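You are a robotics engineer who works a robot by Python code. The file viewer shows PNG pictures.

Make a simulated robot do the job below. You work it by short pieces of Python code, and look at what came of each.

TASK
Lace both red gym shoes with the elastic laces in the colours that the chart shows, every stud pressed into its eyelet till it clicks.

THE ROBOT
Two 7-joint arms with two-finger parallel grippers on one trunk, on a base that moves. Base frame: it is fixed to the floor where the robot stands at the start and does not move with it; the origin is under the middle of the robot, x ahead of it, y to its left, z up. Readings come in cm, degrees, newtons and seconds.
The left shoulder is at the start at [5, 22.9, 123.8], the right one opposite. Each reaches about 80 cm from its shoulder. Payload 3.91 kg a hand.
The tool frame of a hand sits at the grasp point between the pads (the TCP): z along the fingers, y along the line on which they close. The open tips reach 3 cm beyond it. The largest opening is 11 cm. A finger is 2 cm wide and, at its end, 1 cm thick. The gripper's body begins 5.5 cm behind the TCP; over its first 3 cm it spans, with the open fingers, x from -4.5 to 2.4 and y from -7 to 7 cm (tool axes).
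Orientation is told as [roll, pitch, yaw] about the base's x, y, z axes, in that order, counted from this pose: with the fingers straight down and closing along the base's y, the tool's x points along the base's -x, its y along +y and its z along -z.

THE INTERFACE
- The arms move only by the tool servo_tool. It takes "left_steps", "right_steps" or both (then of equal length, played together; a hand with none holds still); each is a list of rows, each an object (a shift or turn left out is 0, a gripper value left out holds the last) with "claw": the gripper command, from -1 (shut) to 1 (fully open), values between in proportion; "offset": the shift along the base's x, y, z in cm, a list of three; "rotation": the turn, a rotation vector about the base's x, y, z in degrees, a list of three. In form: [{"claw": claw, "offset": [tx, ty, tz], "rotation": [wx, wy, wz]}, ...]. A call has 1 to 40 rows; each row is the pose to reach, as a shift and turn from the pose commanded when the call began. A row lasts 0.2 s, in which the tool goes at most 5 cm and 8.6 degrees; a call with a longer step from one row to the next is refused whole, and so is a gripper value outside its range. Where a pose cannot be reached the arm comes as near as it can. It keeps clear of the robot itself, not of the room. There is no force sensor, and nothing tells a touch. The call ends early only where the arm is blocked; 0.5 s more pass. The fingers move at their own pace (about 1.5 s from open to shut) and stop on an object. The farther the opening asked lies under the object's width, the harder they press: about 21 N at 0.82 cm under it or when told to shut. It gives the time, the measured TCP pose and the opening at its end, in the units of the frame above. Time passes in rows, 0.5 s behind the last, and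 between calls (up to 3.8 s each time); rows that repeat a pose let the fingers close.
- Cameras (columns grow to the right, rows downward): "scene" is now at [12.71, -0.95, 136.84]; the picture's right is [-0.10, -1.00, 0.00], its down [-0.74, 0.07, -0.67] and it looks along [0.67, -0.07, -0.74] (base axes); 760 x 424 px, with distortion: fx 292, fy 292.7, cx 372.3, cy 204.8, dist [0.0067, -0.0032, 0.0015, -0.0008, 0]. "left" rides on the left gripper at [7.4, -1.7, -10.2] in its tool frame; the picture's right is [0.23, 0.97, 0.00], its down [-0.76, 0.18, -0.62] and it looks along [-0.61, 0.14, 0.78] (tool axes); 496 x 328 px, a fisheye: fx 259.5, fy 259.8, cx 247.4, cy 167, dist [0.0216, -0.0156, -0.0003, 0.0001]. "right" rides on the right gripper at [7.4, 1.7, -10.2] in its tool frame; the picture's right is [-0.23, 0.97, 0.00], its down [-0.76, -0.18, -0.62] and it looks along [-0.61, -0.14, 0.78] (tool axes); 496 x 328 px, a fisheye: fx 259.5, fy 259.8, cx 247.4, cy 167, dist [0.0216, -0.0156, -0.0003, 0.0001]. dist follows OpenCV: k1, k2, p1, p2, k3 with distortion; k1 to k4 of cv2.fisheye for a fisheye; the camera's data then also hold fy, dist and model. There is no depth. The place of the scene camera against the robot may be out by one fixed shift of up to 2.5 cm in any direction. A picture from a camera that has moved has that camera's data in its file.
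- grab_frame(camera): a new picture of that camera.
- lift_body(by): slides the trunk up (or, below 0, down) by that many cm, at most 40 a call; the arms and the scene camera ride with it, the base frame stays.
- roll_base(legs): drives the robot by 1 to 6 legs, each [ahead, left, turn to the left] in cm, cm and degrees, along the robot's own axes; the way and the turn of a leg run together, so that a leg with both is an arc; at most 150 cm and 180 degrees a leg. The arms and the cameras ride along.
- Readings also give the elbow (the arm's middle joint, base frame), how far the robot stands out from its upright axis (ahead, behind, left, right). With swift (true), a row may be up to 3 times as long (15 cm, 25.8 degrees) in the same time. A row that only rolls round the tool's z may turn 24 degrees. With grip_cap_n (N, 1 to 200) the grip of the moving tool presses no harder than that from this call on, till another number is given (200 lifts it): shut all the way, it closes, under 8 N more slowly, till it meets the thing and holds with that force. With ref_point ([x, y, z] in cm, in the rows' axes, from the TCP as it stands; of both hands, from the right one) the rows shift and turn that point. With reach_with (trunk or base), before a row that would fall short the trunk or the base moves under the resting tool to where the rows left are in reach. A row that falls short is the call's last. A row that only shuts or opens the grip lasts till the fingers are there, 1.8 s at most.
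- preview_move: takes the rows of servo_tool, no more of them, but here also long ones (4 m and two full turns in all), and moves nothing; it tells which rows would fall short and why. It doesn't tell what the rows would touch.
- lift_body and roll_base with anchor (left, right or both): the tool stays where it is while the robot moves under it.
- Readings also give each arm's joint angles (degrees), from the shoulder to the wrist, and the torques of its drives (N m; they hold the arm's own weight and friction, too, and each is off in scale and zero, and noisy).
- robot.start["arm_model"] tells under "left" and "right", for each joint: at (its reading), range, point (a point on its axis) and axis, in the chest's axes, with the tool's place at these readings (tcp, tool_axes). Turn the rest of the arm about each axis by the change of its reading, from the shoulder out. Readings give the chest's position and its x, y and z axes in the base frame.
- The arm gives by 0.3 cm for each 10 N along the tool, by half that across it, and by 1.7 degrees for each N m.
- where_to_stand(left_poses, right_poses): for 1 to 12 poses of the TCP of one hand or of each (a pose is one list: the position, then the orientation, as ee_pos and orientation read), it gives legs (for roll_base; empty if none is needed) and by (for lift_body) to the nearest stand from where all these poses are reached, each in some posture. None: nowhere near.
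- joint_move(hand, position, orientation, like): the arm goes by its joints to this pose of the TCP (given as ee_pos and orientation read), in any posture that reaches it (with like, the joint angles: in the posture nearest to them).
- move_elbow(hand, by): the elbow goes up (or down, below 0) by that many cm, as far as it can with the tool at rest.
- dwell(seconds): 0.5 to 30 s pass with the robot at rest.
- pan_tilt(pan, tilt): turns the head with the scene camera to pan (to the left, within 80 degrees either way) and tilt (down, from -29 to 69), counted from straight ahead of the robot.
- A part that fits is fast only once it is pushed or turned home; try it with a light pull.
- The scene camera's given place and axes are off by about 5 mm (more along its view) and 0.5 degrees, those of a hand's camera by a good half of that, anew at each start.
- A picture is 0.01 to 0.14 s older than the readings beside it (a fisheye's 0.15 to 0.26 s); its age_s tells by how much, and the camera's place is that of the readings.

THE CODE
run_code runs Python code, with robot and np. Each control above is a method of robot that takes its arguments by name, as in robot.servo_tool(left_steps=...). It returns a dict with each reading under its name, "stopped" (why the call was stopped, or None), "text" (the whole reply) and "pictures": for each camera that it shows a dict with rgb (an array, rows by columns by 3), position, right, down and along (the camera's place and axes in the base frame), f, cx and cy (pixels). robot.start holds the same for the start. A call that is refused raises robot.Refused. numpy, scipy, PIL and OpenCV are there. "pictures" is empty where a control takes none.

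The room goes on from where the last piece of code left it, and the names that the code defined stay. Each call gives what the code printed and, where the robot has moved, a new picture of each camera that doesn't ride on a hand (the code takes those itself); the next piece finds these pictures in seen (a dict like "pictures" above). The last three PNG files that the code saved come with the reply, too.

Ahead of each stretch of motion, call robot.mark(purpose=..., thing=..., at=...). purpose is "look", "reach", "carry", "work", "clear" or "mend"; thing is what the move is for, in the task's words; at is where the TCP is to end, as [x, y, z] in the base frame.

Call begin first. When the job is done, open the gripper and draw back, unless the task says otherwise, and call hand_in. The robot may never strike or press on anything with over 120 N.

Request:
begin()

```text
The code runs in /workdir/runs/start0.
time: 0.0
left_ee_pos: [35.12, 4.14, 116.09]
left_orientation: [0.0, 0.0, 0.0]
left_opening: 10.99
left_joint angles: [151.0, 8.7, -133.0, 112.6, -32.2, 56.7, -119.8]
left_joint torques: [8.8, 2.47, 2.89, -3.47, -0.12, -0.07, 0.03]
left_elbow: [21.23, 26.27, 150.27]
right_ee_pos: [38.94, -28.18, 112.34]
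right_orientation: [-0.1, 0.0, -0.1]
right_opening: 11.0
right_joint angles: [-28.9, 130.5, 28.2, 117.4, -60.9, 68.8, -138.1]
right_joint torques: [7.22, 5.79, 6.64, -2.7, 0.02, 0.0, -0.09]
right_elbow: [16.83, -45.93, 140.87]
trunk travel left (down, up): [-45.8, 4.5]
robot x, y, heading: [-0.36, 0.08, 0.2]
stands out: [43.7, 29.5, 32.7, 53.3]
chest position: [0.02, -0.18, 123.72]
chest axes: [[1.0, 0.0, 0.0], [0.0, 1.0, 0.0], [0.0, 0.0, 1.0]]
head pan, tilt: [-5.6, 47.7]
at 0 s; pictures: scene
```

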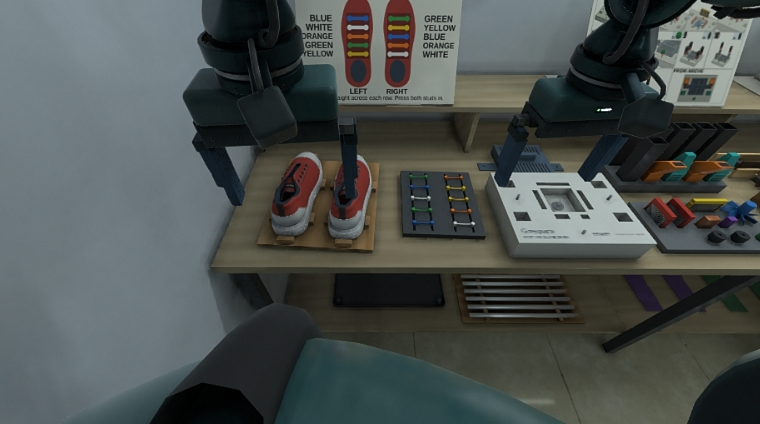

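```python
from PIL import Image
import cv2, json
print(robot.start.keys())
for k,v in robot.start.items():
    if k not in('pictures','text'): print(k, v)
P={}
for c in ['scene','left','right']:
    r=robot.grab_frame(camera=c)
    p=r['pictures'][c]; P[c]=p
    print(c,{k:v for k,v in p.items() if k!='rgb'})
    im=Image.fromarray(p['rgb']); im=im.resize((im.width*2,im.height*2),Image.LANCZOS); im.save(c+'.png')
```

```text
dict_keys(['stopped', 'text', 'time', 'left_ee_pos', 'left_orientation', 'left_opening', 'left_joint angles', 'left_joint torques', 'left_elbow', 'right_ee_pos', 'right_orientation', 'right_opening', 'right_joint angles', 'right_joint torques', 'right_elbow', 'trunk travel left (down, up)', 'robot x, y, heading', 'stands out', 'chest position', 'chest axes', 'head pan, tilt', 'pictures', 'arm_model'])
stopped None
time 0.0
left_ee_pos [35.12, 4.14, 116.09]
left_orientation [0.0, 0.0, 0.0]
left_opening 10.99
left_joint angles [151.0, 8.7, -133.0, 112.6, -32.2, 56.7, -119.8]
left_joint torques [8.8, 2.47, 2.89, -3.47, -0.12, -0.07, 0.03]
left_elbow [21.23, 26.27, 150.27]
right_ee_pos [38.94, -28.18, 112.34]
right_orientation [-0.1, 0.0, -0.1]
right_opening 11.0
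right_joint angles [-28.9, 130.5, 28.2, 117.4, -60.9, 68.8, -138.1]
right_joint torques [7.22, 5.79, 6.64, -2.7, 0.02, 0.0, -0.09]
right_elbow [16.83, -45.93, 140.87]
trunk travel left (down, up) [-45.8, 4.5]
robot x, y, heading [-0.36, 0.08, 0.2]
stands out [43.7, 29.5, 32.7, 53.3]
chest position [0.02, -0.18, 123.72]
chest axes [[1.0, 0.0, 0.0], [0.0, 1.0, 0.0], [0.0, 0.0, 1.0]]
head pan, tilt [-5.6, 47.7]
arm_model {'left': {'at': [150.99, 8.67, -133.02, 112.63, -32.16, 56.67, -119.76], 'range': [[-66.0, 170.0], [-23.0, 147.0], [-147.0, 147.0], [2.0, 144.0], [-164.0, 164.0], [-115.0, 115.0], [-172.0, 172.0]], 'point': [[5.0, 16.46, 0.0], [5.0, 22.9, 0.0], [9.46, 24.3, 8.04], [21.16, 26.13, 26.33], [26.54, 18.89, 22.48], [35.01, 4.09, 11.28], [35.02, 4.09, 5.78]], 'axis': [[0.0, -1.0, 0.0], [-0.8746, 0.0, 0.4849], [-0.4794, -0.1507, -0.8646], [0.5896, 0.6744, -0.4445], [-0.4156, 0.7251, 0.5491], [0.8678, 0.497, 0.0005], [-0.0007, 0.0001, 1.0]], 'slides': [False, False, False, False, False, False, False], 'tcp': [35.03, 4.09, -7.72], 'tool_axes': [[-1.0, -0.0007, -0.0007], [-0.0007, 1.0, -0.0001], [0.0007, -0.0001, -1.0]]}, 'right': {'at': [-28.91, 130.55, 28.24, 117.42, -60.89, 68.83, -138.08], 'range': [[-66.0, 170.0], [-23.0, 147.0], [-147.0, 147.0], [2.0, 144.0], [-164.0, 164.0], [-115.0, 115.0], [-172.0, 172.0]], 'point': [[5.0, -16.46, 0.0], [5.0, -22.9, 0.0], [7.92, -29.97, 5.29], [16.63, -45.84, 17.42], [24.72, -40.93, 14.86], [38.88, -28.22, 7.5], [38.89, -28.22, 2.0]], 'axis': [[0.0, -1.0, 0.0], [-0.8754, 0.0, 0.4834], [0.3143, -0.7599, 0.569], [-0.0905, 0.5727, 0.8148], [0.6941, 0.6229, -0.3608], [-0.6679, 0.7442, -0.0001], [0.0004, 0.0002, -1.0]], 'slides': [False, False, False, False, False, False, False], 'tcp': [38.89, -28.22, -11.5], 'tool_axes': [[-1.0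, 0.0002, -0.0004], [0.0002, 1.0, 0.0002], [0.0004, 0.0002, -1.0]]}}
scene {'position': array([ 12.71,  -0.95, 136.84]), 'right': array([-0.0968, -0.9953,  0.    ]), 'down': array([-0.7357,  0.0716, -0.6736]), 'along': array([ 0.6704, -0.0652, -0.7391]), 'f': 292.0, 'cx': 372.3, 'cy': 204.8, 'fy': 292.7, 'dist': array([ 0.0067, -0.0032,  0.0015, -0.0008,  0.    ]), 'model': 'radial', 'age_s': 0.034}
left {'position': array([ 27.64,   2.19, 126.17]), 'right': array([-0.2281,  0.9736, -0.002 ]), 'down': array([0.7601, 0.1793, 0.6246]), 'along': array([ 0.6085,  0.141 , -0.781 ]), 'f': 259.5, 'cx': 247.4, 'cy': 167.0, 'fy': 259.8, 'dist': array([ 0.0216, -0.0156, -0.0003,  0.0001]), 'model': 'fisheye', 'age_s': 0.246}
right {'position': array([ 31.54, -26.48, 122.46]), 'right': array([ 0.2276,  0.9738, -0.0012]), 'down': array([ 0.7615, -0.1771,  0.6235]), 'along': array([ 0.6069, -0.1429, -0.7818]), 'f': 259.5, 'cx': 247.4, 'cy': 167.0, 'fy': 259.8, 'dist': array([ 0.0216, -0.0156, -0.0003,  0.0001]), 'model': 'fisheye', 'age_s': 0.198}
at 0 s; pictures: scene.png, left.png, right.png
```

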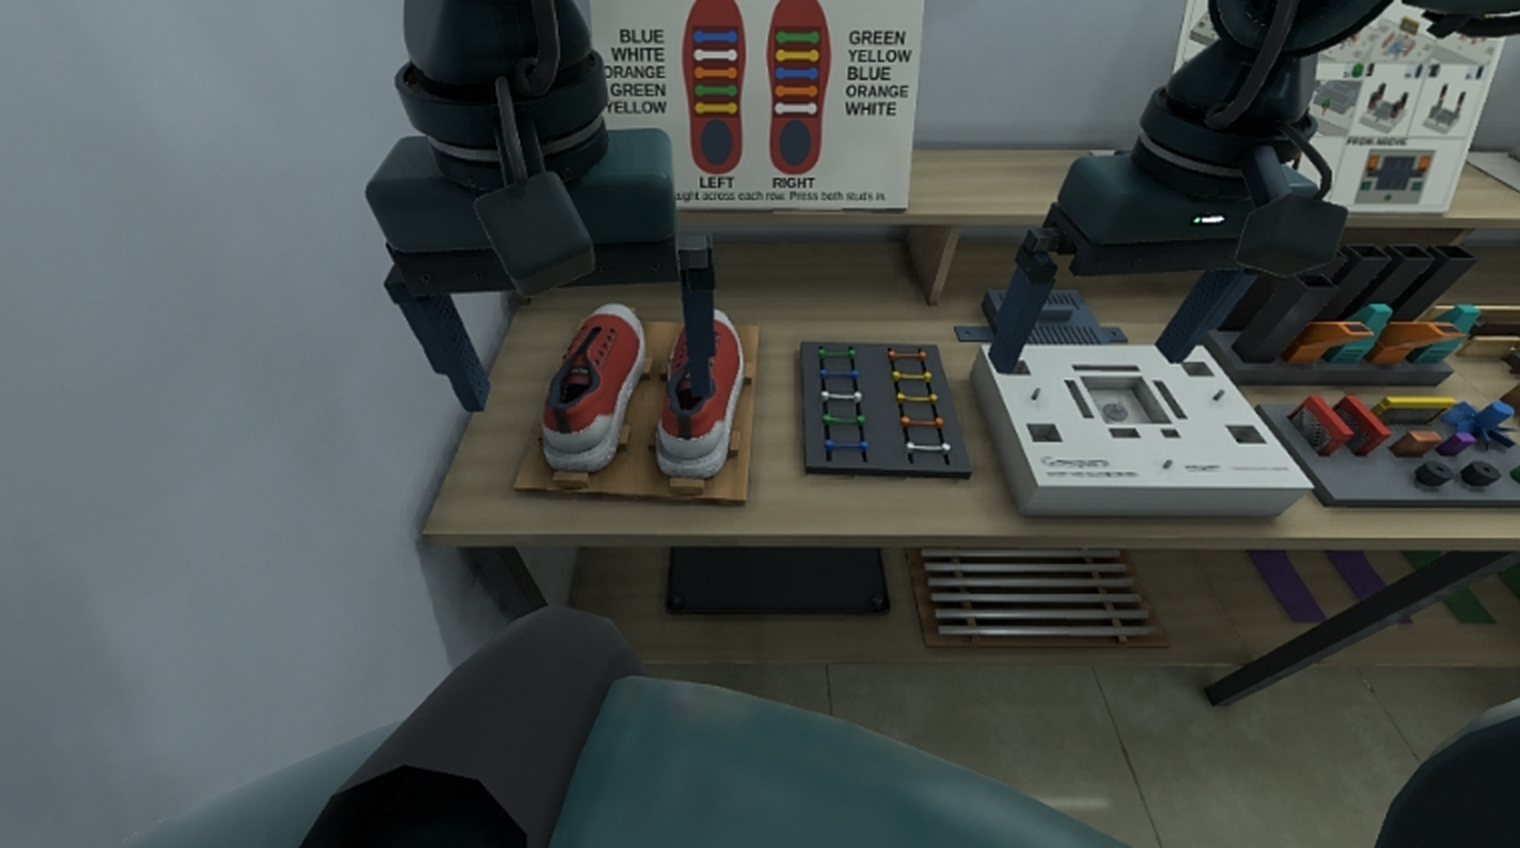

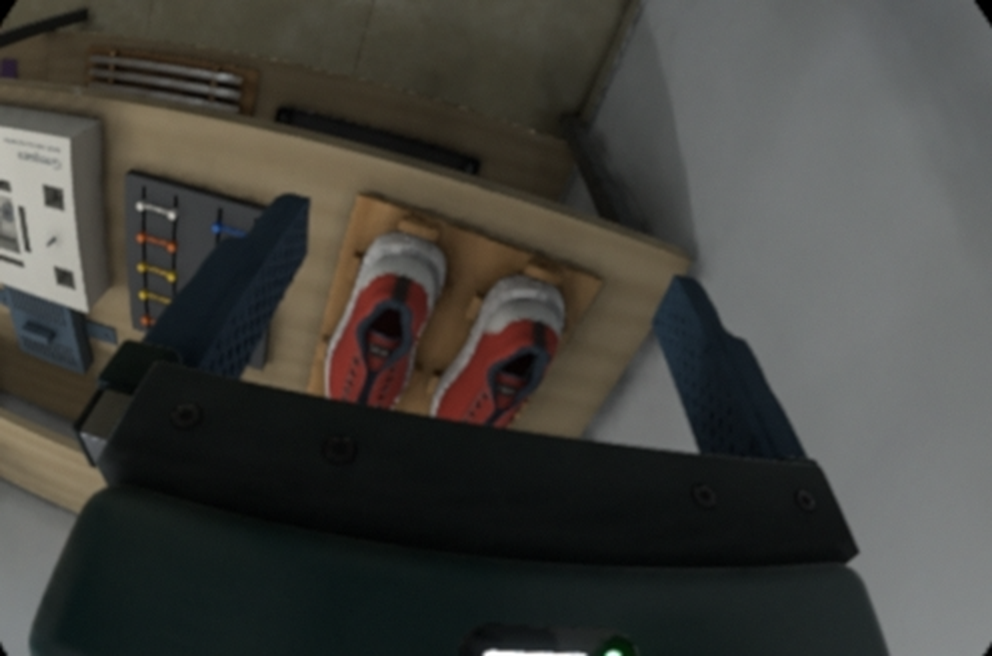

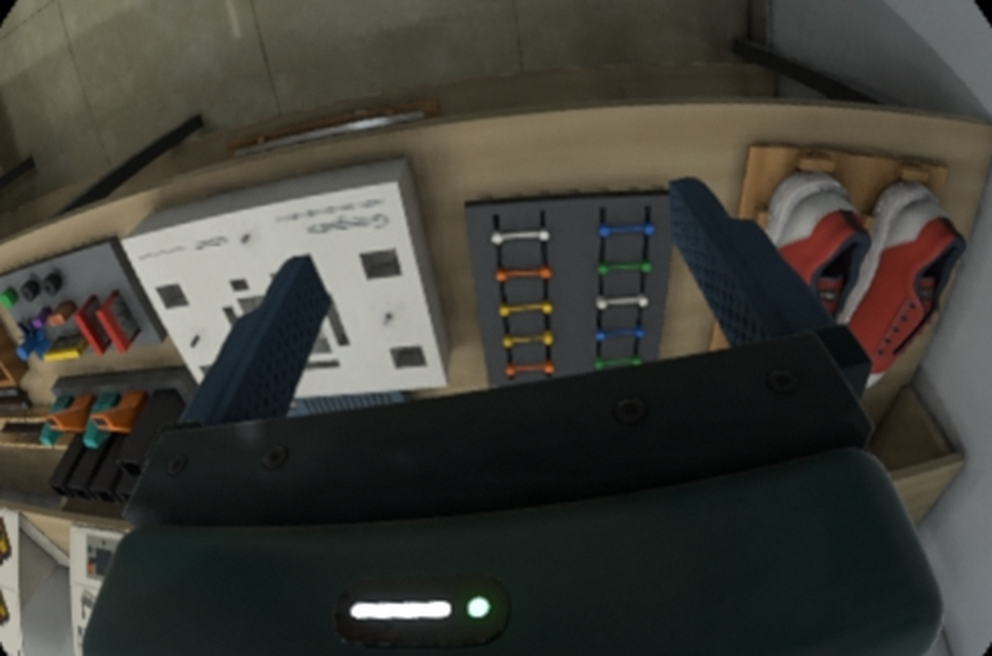

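```python
def ray(p,u,v):
    K=np.array([[p['f'],0,p['cx']],[0,p['fy'],p['cy']],[0,0,1.]])
    pt=np.array([[[u,v]]],float)
    if p['model']=='fisheye': n=cv2.fisheye.undistortPoints(pt,K,np.array(p['dist'][:4],float))[0,0]
    else: n=cv2.undistortPoints(pt,K,np.array(p['dist'],float))[0,0]
    d=n[0]*np.array(p['right'])+n[1]*np.array(p['down'])+np.array(p['along'])
    return np.array(p['position'],float), d/np.linalg.norm(d)
def proj(p,X):
    X=np.atleast_2d(np.array(X,float))-np.array(p['position'])
    R=np.array([p['right'],p['down'],p['along']]); c=X@R.T
    if p['model']=='fisheye':
        r=np.hypot(c[:,0],c[:,1]); th=np.arctan2(r,c[:,2]); k=p['dist']
        td=th*(1+k[0]*th**2+k[1]*th**4+k[2]*th**6+k[3]*th**8)
        s=td/np.maximum(r,1e-9)
        return np.stack([p['f']*c[:,0]*s+p['cx'],p['fy']*c[:,1]*s+p['cy']],1)
    K=np.array([[p['f'],0,p['cx']],[0,p['fy'],p['cy']],[0,0,1.]])
    return cv2.projectPoints(c,np.zeros(3),np.zeros(3),K,np.array(p['dist'],float))[0][:,0]
def onz(p,u,v,z):
    o,d=ray(p,u,v); return o+d*(z-o[2])/d[2]
def tri(obs):
    A=np.zeros((3,3));b=np.zeros(3);rs=[]
    for p,u,v in obs:
        o,d=ray(p,u,v);M=np.eye(3)-np.outer(d,d);A+=M;b+=M@o;rs.append((o,M))
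    X=np.linalg.solve(A,b)
    return X,[round(float(np.linalg.norm(M@(X-o))),2) for o,M in rs]
def grab(c,n=4):
    ps=[robot.grab_frame(camera=c)['pictures'][c] for i in range(n)]
    p=dict(ps[-1]); p['rgb']=np.mean([q['rgb'].astype(float) for q in ps],0).round().astype(np.uint8); return p
from PIL import ImageDraw
def crop(p,box,s,name,gain=1.0,grid=10,marks=None):
    x0,y0,x1,y1=box
    a=np.clip((p['rgb'].astype(float)/255)**(1/gain)*255,0,255).astype(np.uint8)
    im=Image.fromarray(a).crop(box).resize(((x1-x0)*s,(y1-y0)*s),Image.BICUBIC)
    d=ImageDraw.Draw(im)
    if grid:
        for x in range((x0//grid+1)*grid,x1,grid):
            d.line([((x-x0+.5)*s,0),((x-x0+.5)*s,6)],fill='yellow'); d.text(((x-x0+.5)*s-8,7),str(x),fill='yellow')
        for y in range((y0//grid+1)*grid,y1,grid):
            d.line([(0,(y-y0+.5)*s),(6,(y-y0+.5)*s)],fill='yellow'); d.text((8,(y-y0+.5)*s-5),str(y),fill='yellow')
    if marks is not None:
        for (u,v) in marks:
            X=(u-x0+.5)*s;Y=(v-y0+.5)*s
            d.line([(X-4,Y),(X+4,Y)],fill='cyan');d.line([(X,Y-4),(X,Y+4)],fill='cyan')
    im.save(name); return im
np.set_printoptions(precision=2,suppress=True,linewidth=150)
S0=grab('scene',8);L0=grab('left',8);R0=grab('right',8)
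crop(S0,(250,140,500,260),6,'a.png',1.3)
crop(S0,(290,0,470,110),7,'b.png',1.0)
crop(R0,(220,60,490,200),5,'c.png',1.3)
```

```text
at 0 s; pictures: a.png, b.png, c.png
```

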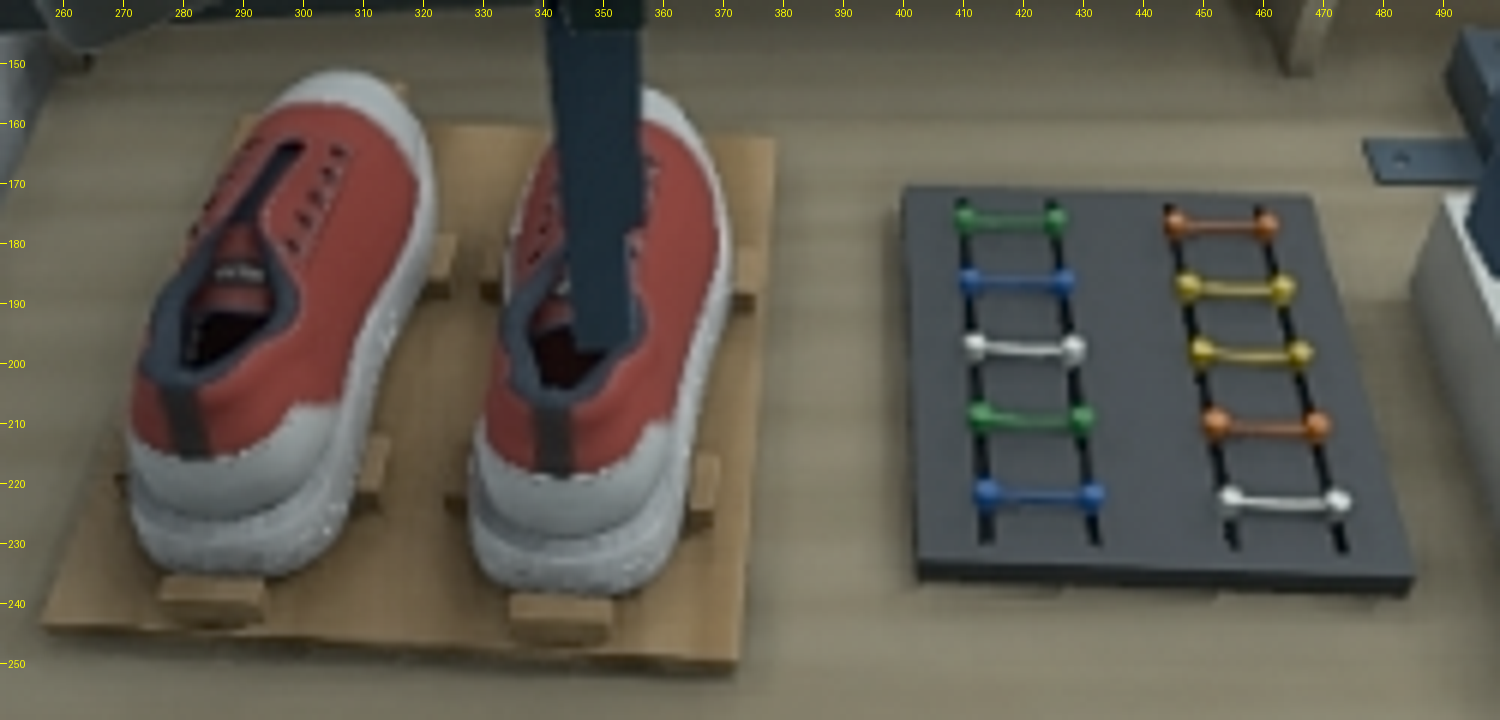

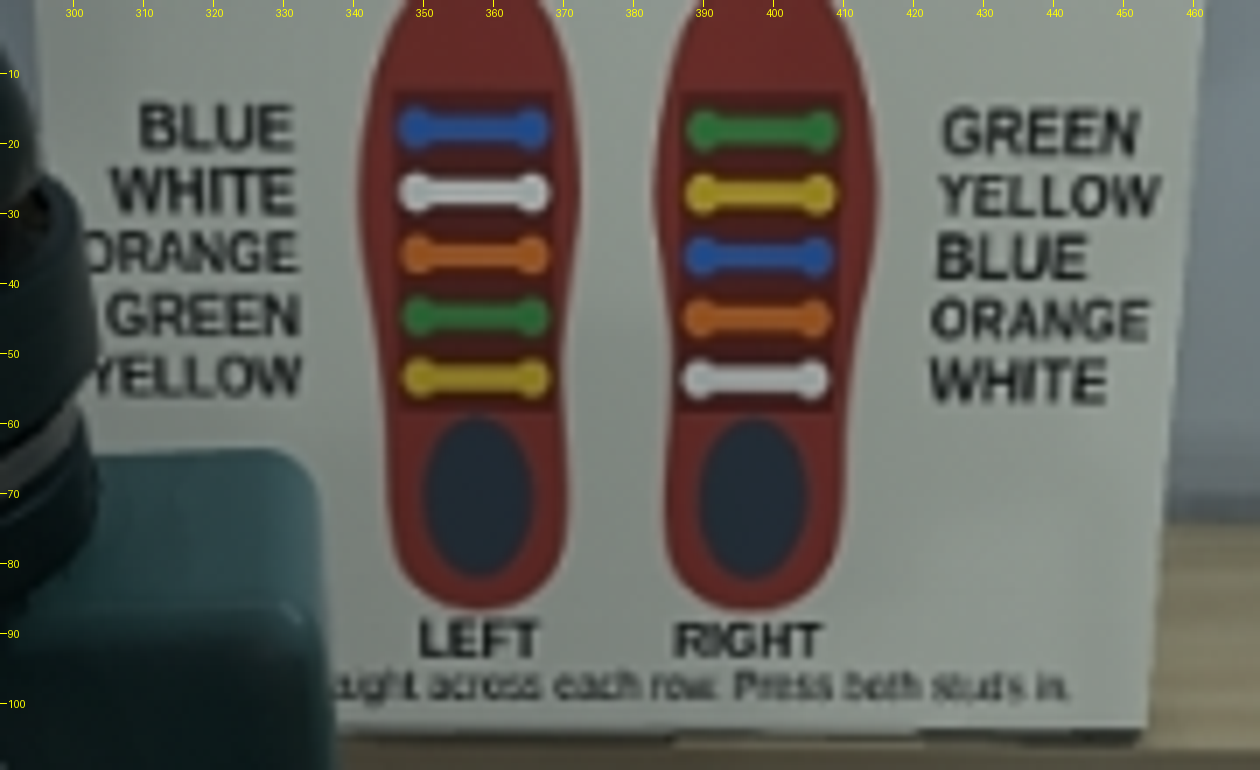

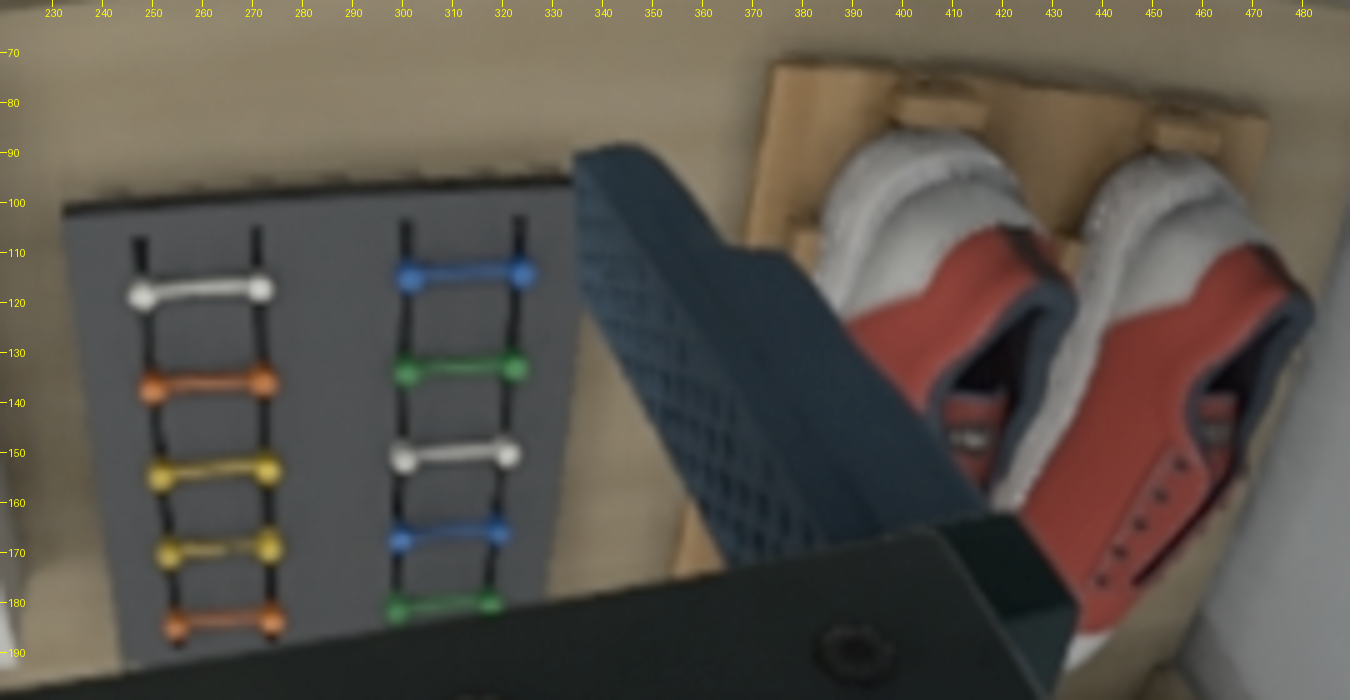

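```python
sa=lambda X,Y:(250+X/6-.5,140+Y/6-.5)
rc=lambda X,Y:(220+X/5-.5,60+Y/5-.5)
# name: scene left knob, scene right knob, right-cam (left knob, right knob)
D={'A1green':((965,217),(1056,218),(490,604),(396,610)),
'A2blue':((970,281),(1064,282),(498,533),(400,540)),
'A3white':((975,345),(1074,348),(508,454),(404,460)),
'A4green':((980,414),(1083,417),(515,368),(406,373)),
'A5blue':((988,492),(1093,493),(522,273),(410,278)),
'B1orange':((1175,223),(1267,225),(272,622),(176,627)),
'B2yellow':((1188,286),(1283,289),(270,548),(168,555)),
'B3yellow':((1202,350),(1300,352),(267,470),(160,477)),
'B4orange':((1216,424),(1317,426),(264,382),(152,389)),
'B5white':((1231,497),(1338,501),(260,288),(142,296))}
for k,(a,b,c,d) in D.items():
    X1,e1=tri([(S0,*sa(*a)),(R0,*rc(*c))]);X2,e2=tri([(S0,*sa(*b)),(R0,*rc(*d))])
    print(k,X1,e1,X2,e2,np.linalg.norm(X1-X2).round(2))
crop(L0,(50,70,310,220),6,'a.png',1.3)
crop(S0,(265,145,375,215),12,'b.png',1.3,grid=5)
```

```text
A1green [ 76.25 -18.98  76.9 ] [1.16, 1.16] [ 75.65 -23.56  76.88] [1.24, 1.24] 4.62
A2blue [ 71.63 -18.37  77.06] [1.09, 1.09] [ 71.06 -22.93  77.05] [1.15, 1.15] 4.6
A3white [ 66.81 -17.7   77.64] [1.12, 1.12] [ 66.15 -22.27  77.63] [1.16, 1.16] 4.62
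A4green [ 62.29 -17.12  77.93] [1.17, 1.17] [ 61.56 -21.66  78.02] [1.22, 1.22] 4.61
A5blue [ 57.64 -16.57  78.29] [1.14, 1.14] [ 56.93 -21.    78.51] [1.22, 1.22] 4.5
B1orange [ 75.18 -29.61  76.55] [1.16, 1.16] [ 74.36 -34.16  76.7 ] [1.23, 1.23] 4.62
B2yellow [ 70.09 -28.84  77.15] [1.18, 1.18] [ 69.51 -33.44  77.08] [1.21, 1.21] 4.64
B3yellow [ 65.28 -28.14  77.79] [1.21, 1.21] [ 64.57 -32.62  77.91] [1.28, 1.28] 4.54
B4orange [ 60.6  -27.45  78.11] [1.18, 1.18] [ 59.86 -31.85  78.3 ] [1.26, 1.26] 4.47
B5white [ 56.01 -26.74  78.75] [1.23, 1.23] [ 55.21 -31.13  78.98] [1.25, 1.25] 4.47
at 0 s; pictures: a.png, b.png
```

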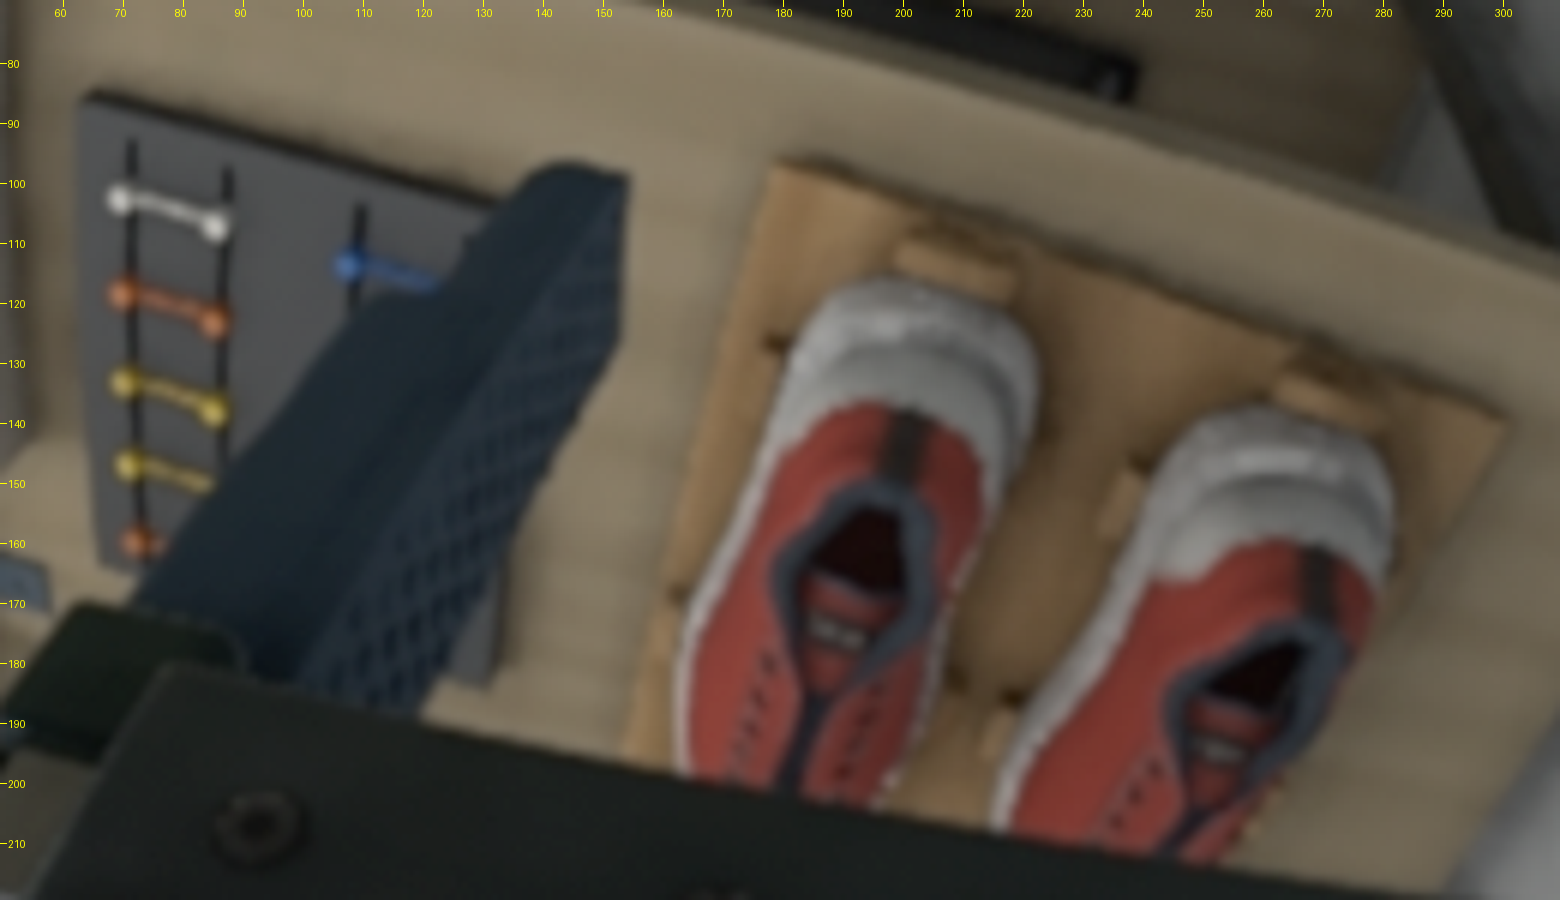

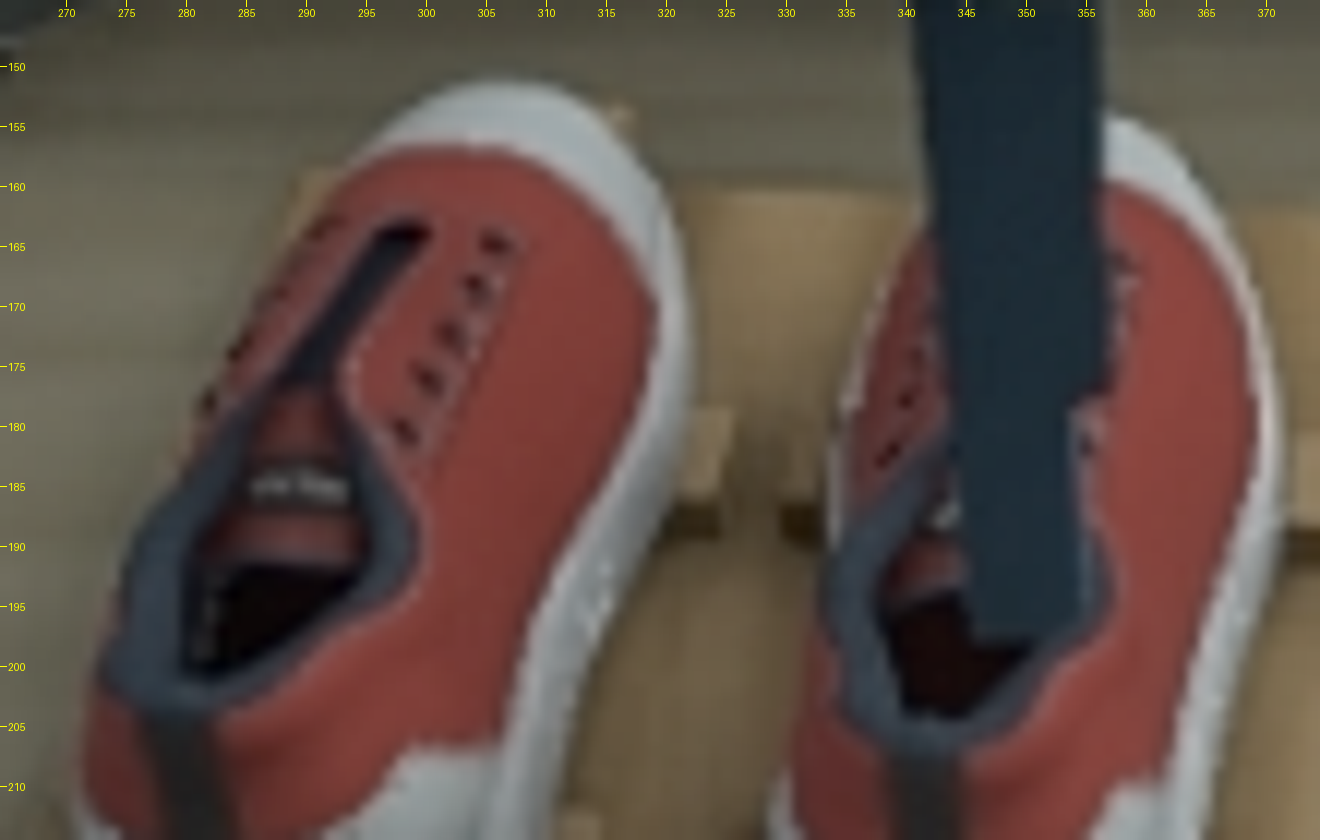

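```python
lc=lambda X,Y:(50+X/6-.5,70+Y/6-.5)
M=[('B5R',lc(120,199),rc(142,296),sa(1338,501)),('B5L',lc(215,227),rc(260,288),sa(1231,497)),
('B4R',lc(122,294),rc(152,389),sa(1317,426)),('B4L',lc(213,323),rc(264,382),sa(1216,424)),
('B3R',lc(123,382),rc(160,477),sa(1300,352)),('B3L',lc(212,411),rc(267,470),sa(1202,350)),
('B2R',lc(128,465),rc(168,555),sa(1283,289)),('B1R',lc(137,543),rc(176,627),sa(1267,225)),('A5R',lc(348,266),rc(410,278),sa(1093,493)),
('boardNR',lc(778,163),rc(776,66),sa(736,661)),('boardNL',lc(1505,415),rc(1268,120),sa(42,623)),('trayNR',lc(82,103),rc(64,216),sa(1415,577))]
XX=[]
for n,l,r,s in M:
    X,e=tri([(L0,*l),(R0,*r)]);print(n,X,e,proj(S0,X)[0]-s);XX.append(X)
from scipy.optimize import least_squares
def f(t):
    q=dict(S0);q['position']=S0['position']+t
    return (proj(q,XX)-np.array([m[3] for m in M])).ravel()
r=least_squares(f,np.zeros(3));print(r.x,r.fun)
S0c=dict(S0);S0c['position']=S0['position']+r.x; SSH=r.x
sb=lambda X,Y:(265+X/12-.5,145+Y/12-.5)
# left shoe right eyelets
for s,rr in zip([(494,242),(477,287),(451,337),(428,380),(403,432)],[(1102,581),(1119,552),(1139,525),(1160,497),(1182,464)]):
    print(tri([(S0c,*sb(*s)),(R0,*rc(*rr))]))
for s,l in zip([(428,380),(403,432)],[(1130,797),(1153,768)]):
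    print(tri([(S0c,*sb(*s)),(L0,*lc(*l))]))
```

```text
B5R [ 53.6  -31.42  80.99] [0.58, 0.58] [8.77 4.05]
B5L [ 54.23 -27.19  80.96] [0.57, 0.57] [8.73 4.07]
B4R [ 57.68 -31.97  80.9 ] [0.63, 0.63] [8.66 3.8 ]
B4L [ 58.3  -27.76  80.92] [0.63, 0.63] [8.44 3.43]
B3R [ 61.75 -32.59  80.95] [0.63, 0.63] [8.53 4.02]
B3L [ 62.38 -28.36  80.93] [0.63, 0.63] [8.35 3.78]
B2R [ 65.86 -33.16  80.89] [0.69, 0.69] [8.3 3.4]
B1R [ 70.22 -33.74  80.64] [0.74, 0.74] [7.73 3.64]
A5R [ 55.09 -21.72  80.77] [0.59, 0.59] [8.6  4.14]
boardNR [49.56 -6.58 79.05] [0.47, 0.47] [8.89 4.48]
boardNL [53.8  20.04 79.01] [0.24, 0.24] [10.2   5.04]
trayNR [ 50.32 -33.49  80.05] [0.63, 0.63] [8.11 4.1 ]
[-0.8  -2.13 -0.85] [ 0.   -0.08 -0.07 -0.04  0.22 -0.2  -0.03 -0.57  0.39  0.13  0.18 -0.11  0.44 -0.38  0.17 -0.03 -0.23  0.05 -0.59  0.28  0.46  0.9  -0.79 -0.06]
(array([71.88,  8.41, 86.7 ]), [0.31, 0.31])
(array([69.92,  8.59, 87.08]), [0.34, 0.34])
(array([68.14,  8.98, 87.38]), [0.27, 0.27])
(array([66.22,  9.22, 87.93]), [0.26, 0.26])
(array([64.17,  9.48, 88.43]), [0.26, 0.26])
(array([70.46, 10.02, 84.71]), [0.17, 0.17])
(array([69.06, 10.56, 84.43]), [0.1, 0.1])
at 0 s; pictures: none, as the robot has not moved
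```

```python
for n,(u,v) in {'tabFL':(424/2,533/2),'tabFmid':(1000/2,538/2),'tabFR':(1500/2,541/2),'tabBL':(528/2,285/2)}.items(): print(n,onz(S0c,u,v,78.3))
for n,(u,v) in {'box FL':(1040/2,487/2),'box BL':(980/2,347/2)}.items(): print(n,onz(S0c,u,v,84))
print('corner',tri([(S0c,424/2,533/2),(L0,692/2,256/2)]))
print('box top',tri([(S0c,1040/2,487/2),(R0,398/2,180/2)]),tri([(S0c,980/2,347/2),(R0,445/2,386/2)]))
print('lowshelf',tri([(S0c,668/2,608/2),(L0,478/2,162/2)]))
for s in [(322,228),(208,402),(237,350)]: print(onz(S0c,*sb(*s),87.5))
r=robot.where_to_stand(right_poses=[[71,-34,84,0,0,82],[54,-31,84,0,0,82],[72,13,90,0,0,82],[72,13,90,0,0,-98],[55,-17,84,0,0,-98]]);print(r)
r=robot.where_to_stand(left_poses=[[71,-30,84,0,0,-98],[54,-27,84,0,0,-98],[72,13,90,0,0,-98]],right_poses=[[71,-34,84,0,0,82],[54,-31,84,0,0,82],[72,9,90,0,0,82]]);print(r)
```

```text
tabFL [49.21 29.3  78.3 ]
tabFmid [ 42.32 -34.61  78.3 ]
tabFR [ 36.72 -89.92  78.3 ]
tabBL [95.48 24.83 78.3 ]
box FL [ 44.86 -38.18  84.  ]
box BL [ 67.28 -40.05  84.  ]
corner (array([48.95, 29.16, 78.76]), [0.1, 0.1])
box top (array([ 43.86, -36.99,  85.7 ]), [0.08, 0.08]) (array([ 67.28, -40.16,  83.82]), [0.14, 0.14])
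lowshelf (array([69.28,  8.18,  8.87]), [0.53, 0.53])
[72.23 12.01 87.5 ]
[66.87 13.83 87.5 ]
[68.43 13.41 87.5 ]
{'stopped': None, 'text': 'legs: [[15.0, 0.0, 0.0], [0.0, 0.0, 60.0]]\nby: 0.0', 'legs': [[15.0, 0.0, 0.0], [0.0, 0.0, 60.0]], 'by': 0.0, 'pictures': {}}
{'stopped': None, 'text': 'legs: None\nby: None', 'legs': None, 'by': None, 'pictures': {}}
at 0 s; pictures: scene
```

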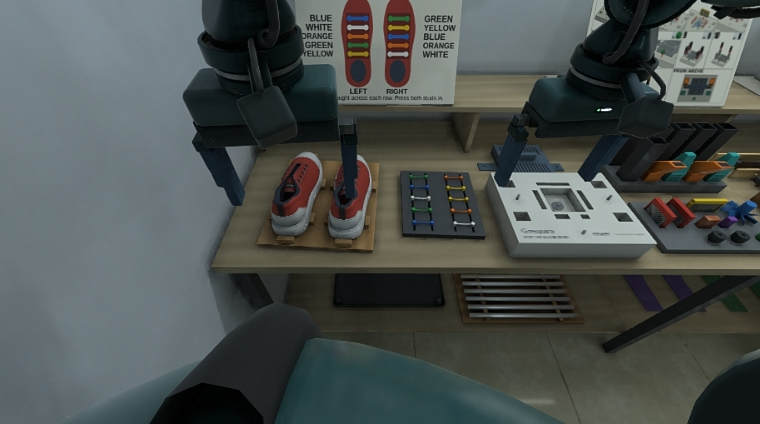

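```python
for u,v in [(640/2,5/2),(585/2,110/2)]: print('wall floor',onz(L0,u,v,0))
for u,v in [(748/2,5/2),(750/2,45/2)]: print('wall floor R',onz(R0,u,v,0))
for u,v in [(660/2,663/2),(1100/2,664/2)]: print('low shelf',onz(S0c,u,v,0),onz(S0c,u,v,8))
print('leg',onz(S0c,1213/2,700/2,0))
print('upper shelf',tri([(S0c,933/2,303/2),(R0,0,0)]) if 0 else onz(S0c,933/2,303/2,78.6))
from scipy.spatial.transform import Rotation as Rot
AM=robot.start['arm_model']
R0tool=np.diag([-1.,1,-1])
def fk(h,q,full=False):
    m=AM[h];R=np.eye(3);t=np.zeros(3);pts=[]
    for i in range(7):
        p=np.array(m['point'][i]);a=np.array(m['axis'][i]);a=a/np.linalg.norm(a)
        pts.append(R@p+t)
        Ri=Rot.from_rotvec(a*np.radians(q[i]-m['at'][i])).as_matrix()
        t=t+R@(p-Ri@p);R=R@Ri
    T=R@np.array(m['tcp'])+t; A=R@np.array(m['tool_axes']).T
    return (T,A,pts) if full else (T,A)
def ori2R(o): return Rot.from_euler('xyz',o,degrees=True).as_matrix()@R0tool
def R2ori(R): return Rot.from_matrix(R@R0tool.T).as_euler('xyz',degrees=True)
def ik(h,T,A,q0,w=0.002):
    lo,hi=np.array(AM[h]['range']).T
    def f(q):
        t,a=fk(h,q);return np.r_[t-T,np.degrees(Rot.from_matrix(a@A.T).as_rotvec())*.3,w*(q-q0)]
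    r=least_squares(f,np.clip(q0,lo+3.1,hi-3.1),bounds=(lo+3,hi-3));return r.x,np.linalg.norm(r.fun[:6])
for h in ['left','right']:
    print(fk(h,AM[h]['at'],True))
    for yaw in [-90,-45,0,45,90]:
        for T in [[45,-15,-28],[45,10,-22]]:
            q,e=ik(h,np.array(T),ori2R([0,0,yaw]),np.array(AM[h]['at']));print(h,yaw,T,q.round(0),round(e,2),fk(h,q,True)[2][3].round(0))
```

```text
wall floor [23.78 35.42  0.  ]
wall floor [52.86 30.44  0.  ]
wall floor R [44.41 31.08  0.  ]
wall floor R [54.46 30.67  0.  ]
low shelf [60.39 11.35  0.  ] [57.53 10.51  8.  ]
low shelf [ 50.65 -87.36   0.  ] [ 48.37 -82.4    8.  ]
leg [  41.15 -107.95    0.  ]
upper shelf [ 83.93 -40.29  78.6 ]
(array([35.03,  4.09, -7.72]), array([[-1., -0.,  0.],
       [-0.,  1., -0.],
       [-0., -0., -1.]]), [array([ 5.  , 16.46,  0.  ]), array([ 5. , 22.9,  0. ]), array([ 9.46, 24.3 ,  8.04]), array([21.16, 26.13, 26.33]), array([26.54, 18.89, 22.48]), array([35.01,  4.09, 11.28]), array([35.02,  4.09,  5.78])])
left -90 [45, -15, -28] [  96.  -13. -116.   76.  -90.   62. -169.] 5.27 [35. 14.  2.]
left -90 [45, 10, -22] [ 127.   13. -143.  116.  -90.   38. -169.] 5.89 [30. 28. 17.]
left -45 [45, -15, -28] [  95.  -20. -120.   56.  -67.   68. -155.] 0.01 [34. 11.  2.]
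left -45 [45, 10, -22] [ 124.   14. -141.  100.  -55.   49. -167.] 0.0 [31. 29. 16.]
left 0 [45, -15, -28] [  95.  -20. -120.   56.  -67.   68. -110.] 0.01 [34. 11.  2.]
left 0 [45, 10, -22] [ 126.   11. -144.  100.  -51.   47. -125.] 0.0 [31. 28. 17.]
left 45 [45, -15, -28] [  95.  -20. -120.   56.  -67.   68.  -65.] 0.01 [34. 11.  2.]
left 45 [45, 10, -22] [ 126.   11. -144.  100.  -51.   47.  -80.] 0.0 [31. 28. 17.]
left 90 [45, -15, -28] [  95.  -20. -120.   56.  -67.   68.  -20.] 0.01 [34. 11.  2.]
left 90 [45, 10, -22] [ 126.   11. -144.  100.  -51.   47.  -35.] 0.0 [31. 28. 17.]
(array([ 38.89, -28.22, -11.5 ]), array([[-1.,  0.,  0.],
       [ 0.,  1.,  0.],
       [-0.,  0., -1.]]), [array([  5.  , -16.46,   0.  ]), array([  5. , -22.9,   0. ]), array([  7.92, -29.97,   5.29]), array([ 16.63, -45.84,  17.42]), array([ 24.72, -40.93,  14.86]), array([ 38.88, -28.22,   7.5 ]), array([ 38.89, -28.22,   2.  ])])
right -90 [45, -15, -28] [-63. 144.  41. 111. -79.  45. -28.] 4.22 [ 29. -40.  10.]
right -90 [45, 10, -22] [-63. 144.  59. 120. -81.  35. -12.] 18.16 [ 29. -40.  11.]
right -45 [45, -15, -28] [-63. 144.  41. 111. -79.  45. -73.] 4.22 [ 29. -40.  10.]
right -45 [45, 10, -22] [-63. 144.  59. 120. -81.  35. -57.] 18.16 [ 29. -40.  11.]
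right 0 [45, -15, -28] [ -63.  144.   41.  111.  -79.   45. -118.] 4.22 [ 29. -40.  10.]
right 0 [45, 10, -22] [ -63.  144.   59.  120.  -81.   35. -102.] 18.17 [ 29. -40.  11.]
right 45 [45, -15, -28] [ -63.  144.   41.  111.  -79.   45. -163.] 4.22 [ 29. -40.  10.]
right 45 [45, 10, -22] [ -63.  144.   59.  120.  -81.   35. -147.] 18.17 [ 29. -40.  11.]
right 90 [45, -15, -28] [ -63.  144.   38.  122. -112.   40. -169.] 7.02 [ 29. -40.  10.]
right 90 [45, 10, -22] [ -63.  144.   58.  125. -100.   33. -169.] 18.53 [ 29. -40.  11.]
at 0 s; pictures: none, as the robot has not moved
```

```python
def Rz(a): return Rot.from_euler('z',a,degrees=True).as_matrix()
def Rx(a): return Rot.from_euler('x',a,degrees=True).as_matrix()
def Ry(a): return Rot.from_euler('y',a,degrees=True).as_matrix()
def ikw(h,T,A,stand,q0):
    x,y,th,z=stand;B=Rz(th)
    q,e=ik(h,B.T@(np.array(T)-[x,y,z]),B.T@A,np.array(q0,float))
    pts=[B@p+[x,y,z] for p in fk(h,q,True)[2]]
    return q,e,pts
poses=[]
for T in [(70.2,-33.7),(53.6,-31.4),(72,-19),(55.7,-17.4)]: poses.append((np.r_[T,83.5],Rz(-8)@ori2R([0,0,90])))
for T in [(72,13,87),(64,13.5,88.5),(70,-5,87),(62,-4,88.5)]:
    for t in [-30,30]:
        A=Rz(-8)@Ry(12)@Rx(t)@ori2R([0,0,90]);poses.append((np.array(T)-3*A[:,2],A))
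for stand in [(16,-20,-12,112),(16,-22,-20,110),(18,-25,-10,110)]:
    print(stand)
    for T,A in poses:
        q,e,pts=ikw('left',T,A,stand,[110,0,-130,80,-60,55,-30]);print(T,q.round(0),round(e,2),pts[3].round(0),pts[5].round(0))
```

```text
(16, -20, -12, 112)
[ 70.2 -33.7  83.5] [  96.   -8. -130.   47.  -56.   66.  -40.] 0.0 [ 54. -11. 114.] [ 70. -34. 103.]
[ 53.6 -31.4  83.5] [ 113.   -6. -134.   95.  -62.   45.   -6.] 0.0 [ 53.  -9. 123.] [ 54. -31. 103.]
[ 72.  -19.   83.5] [ 104.   14. -135.   73.  -60.   57.  -42.] 0.0 [ 56.   1. 118.] [ 72. -19. 103.]
[ 55.7 -17.4  83.5] [ 119.   14. -144.  114.  -74.   39.   -8.] 0.0 [ 54.   2. 125.] [ 56. -17. 103.]
[72.74 14.41 89.54] [  99.   58. -124.   52.  -41.   89.  -98.] 0.0 [ 49.  22. 114.] [ 77.  23. 106.]
[72.33 11.44 89.54] [ 114.   40. -144.   80.  -83.   84.  -59.] 0.0 [ 52.  15. 121.] [ 74.   2. 106.]
[64.74 14.91 91.04] [ 115.   75. -131.   79.  -49.   85.  -88.] 0.0 [ 41.  28. 115.] [ 69.  24. 107.]
[64.33 11.94 91.04] [ 123.   52. -144.  103.  -90.   89.  -48.] 0.0 [ 48.  21. 121.] [ 66.   2. 107.]
[70.74 -3.59 89.54] [ 103.   50. -123.   77.  -42.   70.  -73.] 0.0 [ 51.  19. 116.] [ 75.   5. 106.]
[70.33 -6.56 89.54] [ 113.   14. -144.   76.  -65.   83.  -46.] 0.0 [ 55.   2. 122.] [ 72. -16. 106.]
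[62.74 -2.59 91.04] [ 114.   63. -130.  100.  -48.   65.  -64.] 0.0 [ 46.  25. 117.] [ 67.   6. 107.]
[62.33 -5.56 91.04] [ 122.   19. -144.   99.  -66.   80.  -33.] 0.0 [ 53.   5. 126.] [ 64. -15. 107.]
(16, -22, -20, 110)
[ 70.2 -33.7  83.5] [ 105.    7. -134.   68.  -57.   60.  -32.] 0.0 [ 58. -10. 117.] [ 70. -34. 103.]
[ 53.6 -31.4  83.5] [ 121.    3. -139.  108.  -63.   41.   -1.] 0.0 [ 54. -11. 125.] [ 54. -31. 103.]
[ 72.  -19.   83.5] [ 113.   28. -142.   86.  -62.   54.  -38.] 0.0 [ 58.   1. 119.] [ 72. -19. 102.]
[ 55.7 -17.4  83.5] [ 122.   33. -144.  124.  -84.   48.   -2.] 0.0 [ 56.   5. 123.] [ 56. -17. 103.]
[72.74 14.41 89.54] [ 110.   73. -130.   58.  -46.   92.  -97.] 0.0 [ 48.  22. 112.] [ 77.  23. 106.]
[72.33 11.44 89.54] [ 122.   59. -144.   89.  -92.   91.  -59.] 0.0 [ 52.  17. 118.] [ 74.   2. 106.]
[64.74 14.91 91.04] [ 116.   93. -120.   82.  -60.   96.  -85.] 0.0 [ 40.  27. 109.] [ 69.  24. 107.]
[64.33 11.94 91.04] [ 132.   75. -144.  110. -100.  103.  -51.] 0.0 [ 46.  23. 115.] [ 66.   2. 107.]
[70.74 -3.59 89.54] [ 113.   67. -130.   85.  -45.   73.  -72.] 0.0 [ 50.  20. 114.] [ 75.   5. 106.]
[70.33 -6.56 89.54] [ 119.   32. -144.   89.  -71.   86.  -41.] 0.0 [ 57.   4. 121.] [ 72. -16. 106.]
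[62.74 -2.59 91.04] [ 120.   83. -128.  106.  -56.   75.  -60.] 0.0 [ 44.  25. 112.] [ 67.   6. 107.]
[62.33 -5.56 91.04] [ 126.   38. -144.  110.  -73.   87.  -29.] 0.0 [ 55.   8. 124.] [ 64. -15. 107.]
(18, -25, -10, 110)
[ 70.2 -33.7  83.5] [ 104.   -1. -131.   66.  -57.   61.  -35.] 0.0 [ 56. -11. 116.] [ 70. -34. 103.]
[ 53.6 -31.4  83.5] [ 120.   -2. -135.  107.  -65.   42.   -3.] 0.0 [ 54. -10. 124.] [ 54. -31. 103.]
[ 72.  -19.   83.5] [ 110.   20. -137.   83.  -62.   55.  -42.] 0.0 [ 56.   1. 119.] [ 72. -19. 102.]
[ 55.7 -17.4  83.5] [ 123.   23. -144.  122.  -79.   43.   -8.] 0.0 [ 54.   3. 124.] [ 56. -17. 103.]
[72.74 14.41 89.54] [ 101.   59. -124.   48.  -42.   94. -102.] 0.0 [ 48.  19. 112.] [ 77.  23. 106.]
[72.33 11.44 89.54] [ 118.   46. -144.   84.  -87.   86.  -62.] 0.0 [ 51.  14. 119.] [ 74.   2. 106.]
[64.74 14.91 91.04] [ 118.   77. -130.   76.  -51.   92.  -92.] 0.0 [ 40.  25. 113.] [ 69.  24. 107.]
[64.33 11.94 91.04] [ 128.   60. -144.  106.  -94.   94.  -54.] 0.0 [ 45.  20. 119.] [ 66.   2. 107.]
[70.74 -3.59 89.54] [ 107.   55. -125.   79.  -42.   74.  -76.] 0.0 [ 49.  18. 115.] [ 75.   5. 106.]
[70.33 -6.56 89.54] [ 118.   21. -144.   85.  -68.   83.  -46.] 0.0 [ 55.   2. 122.] [ 72. -16. 106.]
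[62.74 -2.59 91.04] [ 119.   69. -131.  101.  -49.   72.  -67.] 0.0 [ 43.  23. 115.] [ 67.   6. 107.]
[62.33 -5.56 91.04] [ 126.   27. -144.  107.  -70.   82.  -34.] 0.0 [ 53.   5. 125.] [ 64. -15. 107.]
at 0 s; pictures: none, as the robot has not moved
```

```python
def show(r):
    for k in ['stopped','time','left_ee_pos','left_orientation','left_opening','left_joint angles','left_joint torques','left_elbow','right_ee_pos','right_orientation','robot x, y, heading','chest position','trunk travel left (down, up)']:
        print(k,r.get(k))
robot.mark(purpose='reach',thing='elastic laces on the tray',at=[51.5,-23,105])
r=robot.roll_base(legs=[[17.5,-19,-12]]);show(r)
if r['stopped'] is None:
    r=robot.lift_body(by=-11);show(r)
S1=grab('scene',8);L1=grab('left',8);R1=grab('right',8)
crop(L1,(0,0,496,328),3,'a.png',1.2,grid=20);crop(R1,(0,0,496,328),3,'b.png',1.2,grid=20)
crop(S1,(0,0,760,424),2,'c.png',1.2,grid=20)
```

```text
stopped None
time 2.2
left_ee_pos [50.11, -23.85, 116.02]
left_orientation [0.1, 0.0, -11.6]
left_opening 10.99
left_joint angles [151.0, 8.6, -133.0, 112.6, -32.1, 56.7, -119.8]
left_joint torques [9.08, 3.09, 2.77, -3.18, -0.15, -0.07, 0.06]
left_elbow [41.27, 0.84, 150.37]
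right_ee_pos [47.61, -56.17, 112.28]
right_orientation [0.1, 0.0, -11.7]
robot x, y, heading [15.11, -20.48, -11.7]
chest position [15.14, -20.74, 123.79]
trunk travel left (down, up) [-45.8, 4.5]
stopped None
time 4.1
left_ee_pos [50.35, -23.74, 105.11]
left_orientation [0.0, -0.1, -11.6]
left_opening 10.99
left_joint angles [151.0, 8.8, -132.9, 112.5, -32.2, 56.8, -119.7]
left_joint torques [8.44, 1.76, 2.44, -3.31, -0.23, -0.14, 0.1]
left_elbow [41.28, 0.8, 139.1]
right_ee_pos [47.5, -56.09, 101.36]
right_orientation [0.0, -0.1, -11.7]
robot x, y, heading [15.09, -20.44, -11.7]
chest position [15.05, -20.76, 112.75]
trunk travel left (down, up) [-34.8, 15.5]
at 4 s; pictures: scene, a.png, b.png, c.png
```

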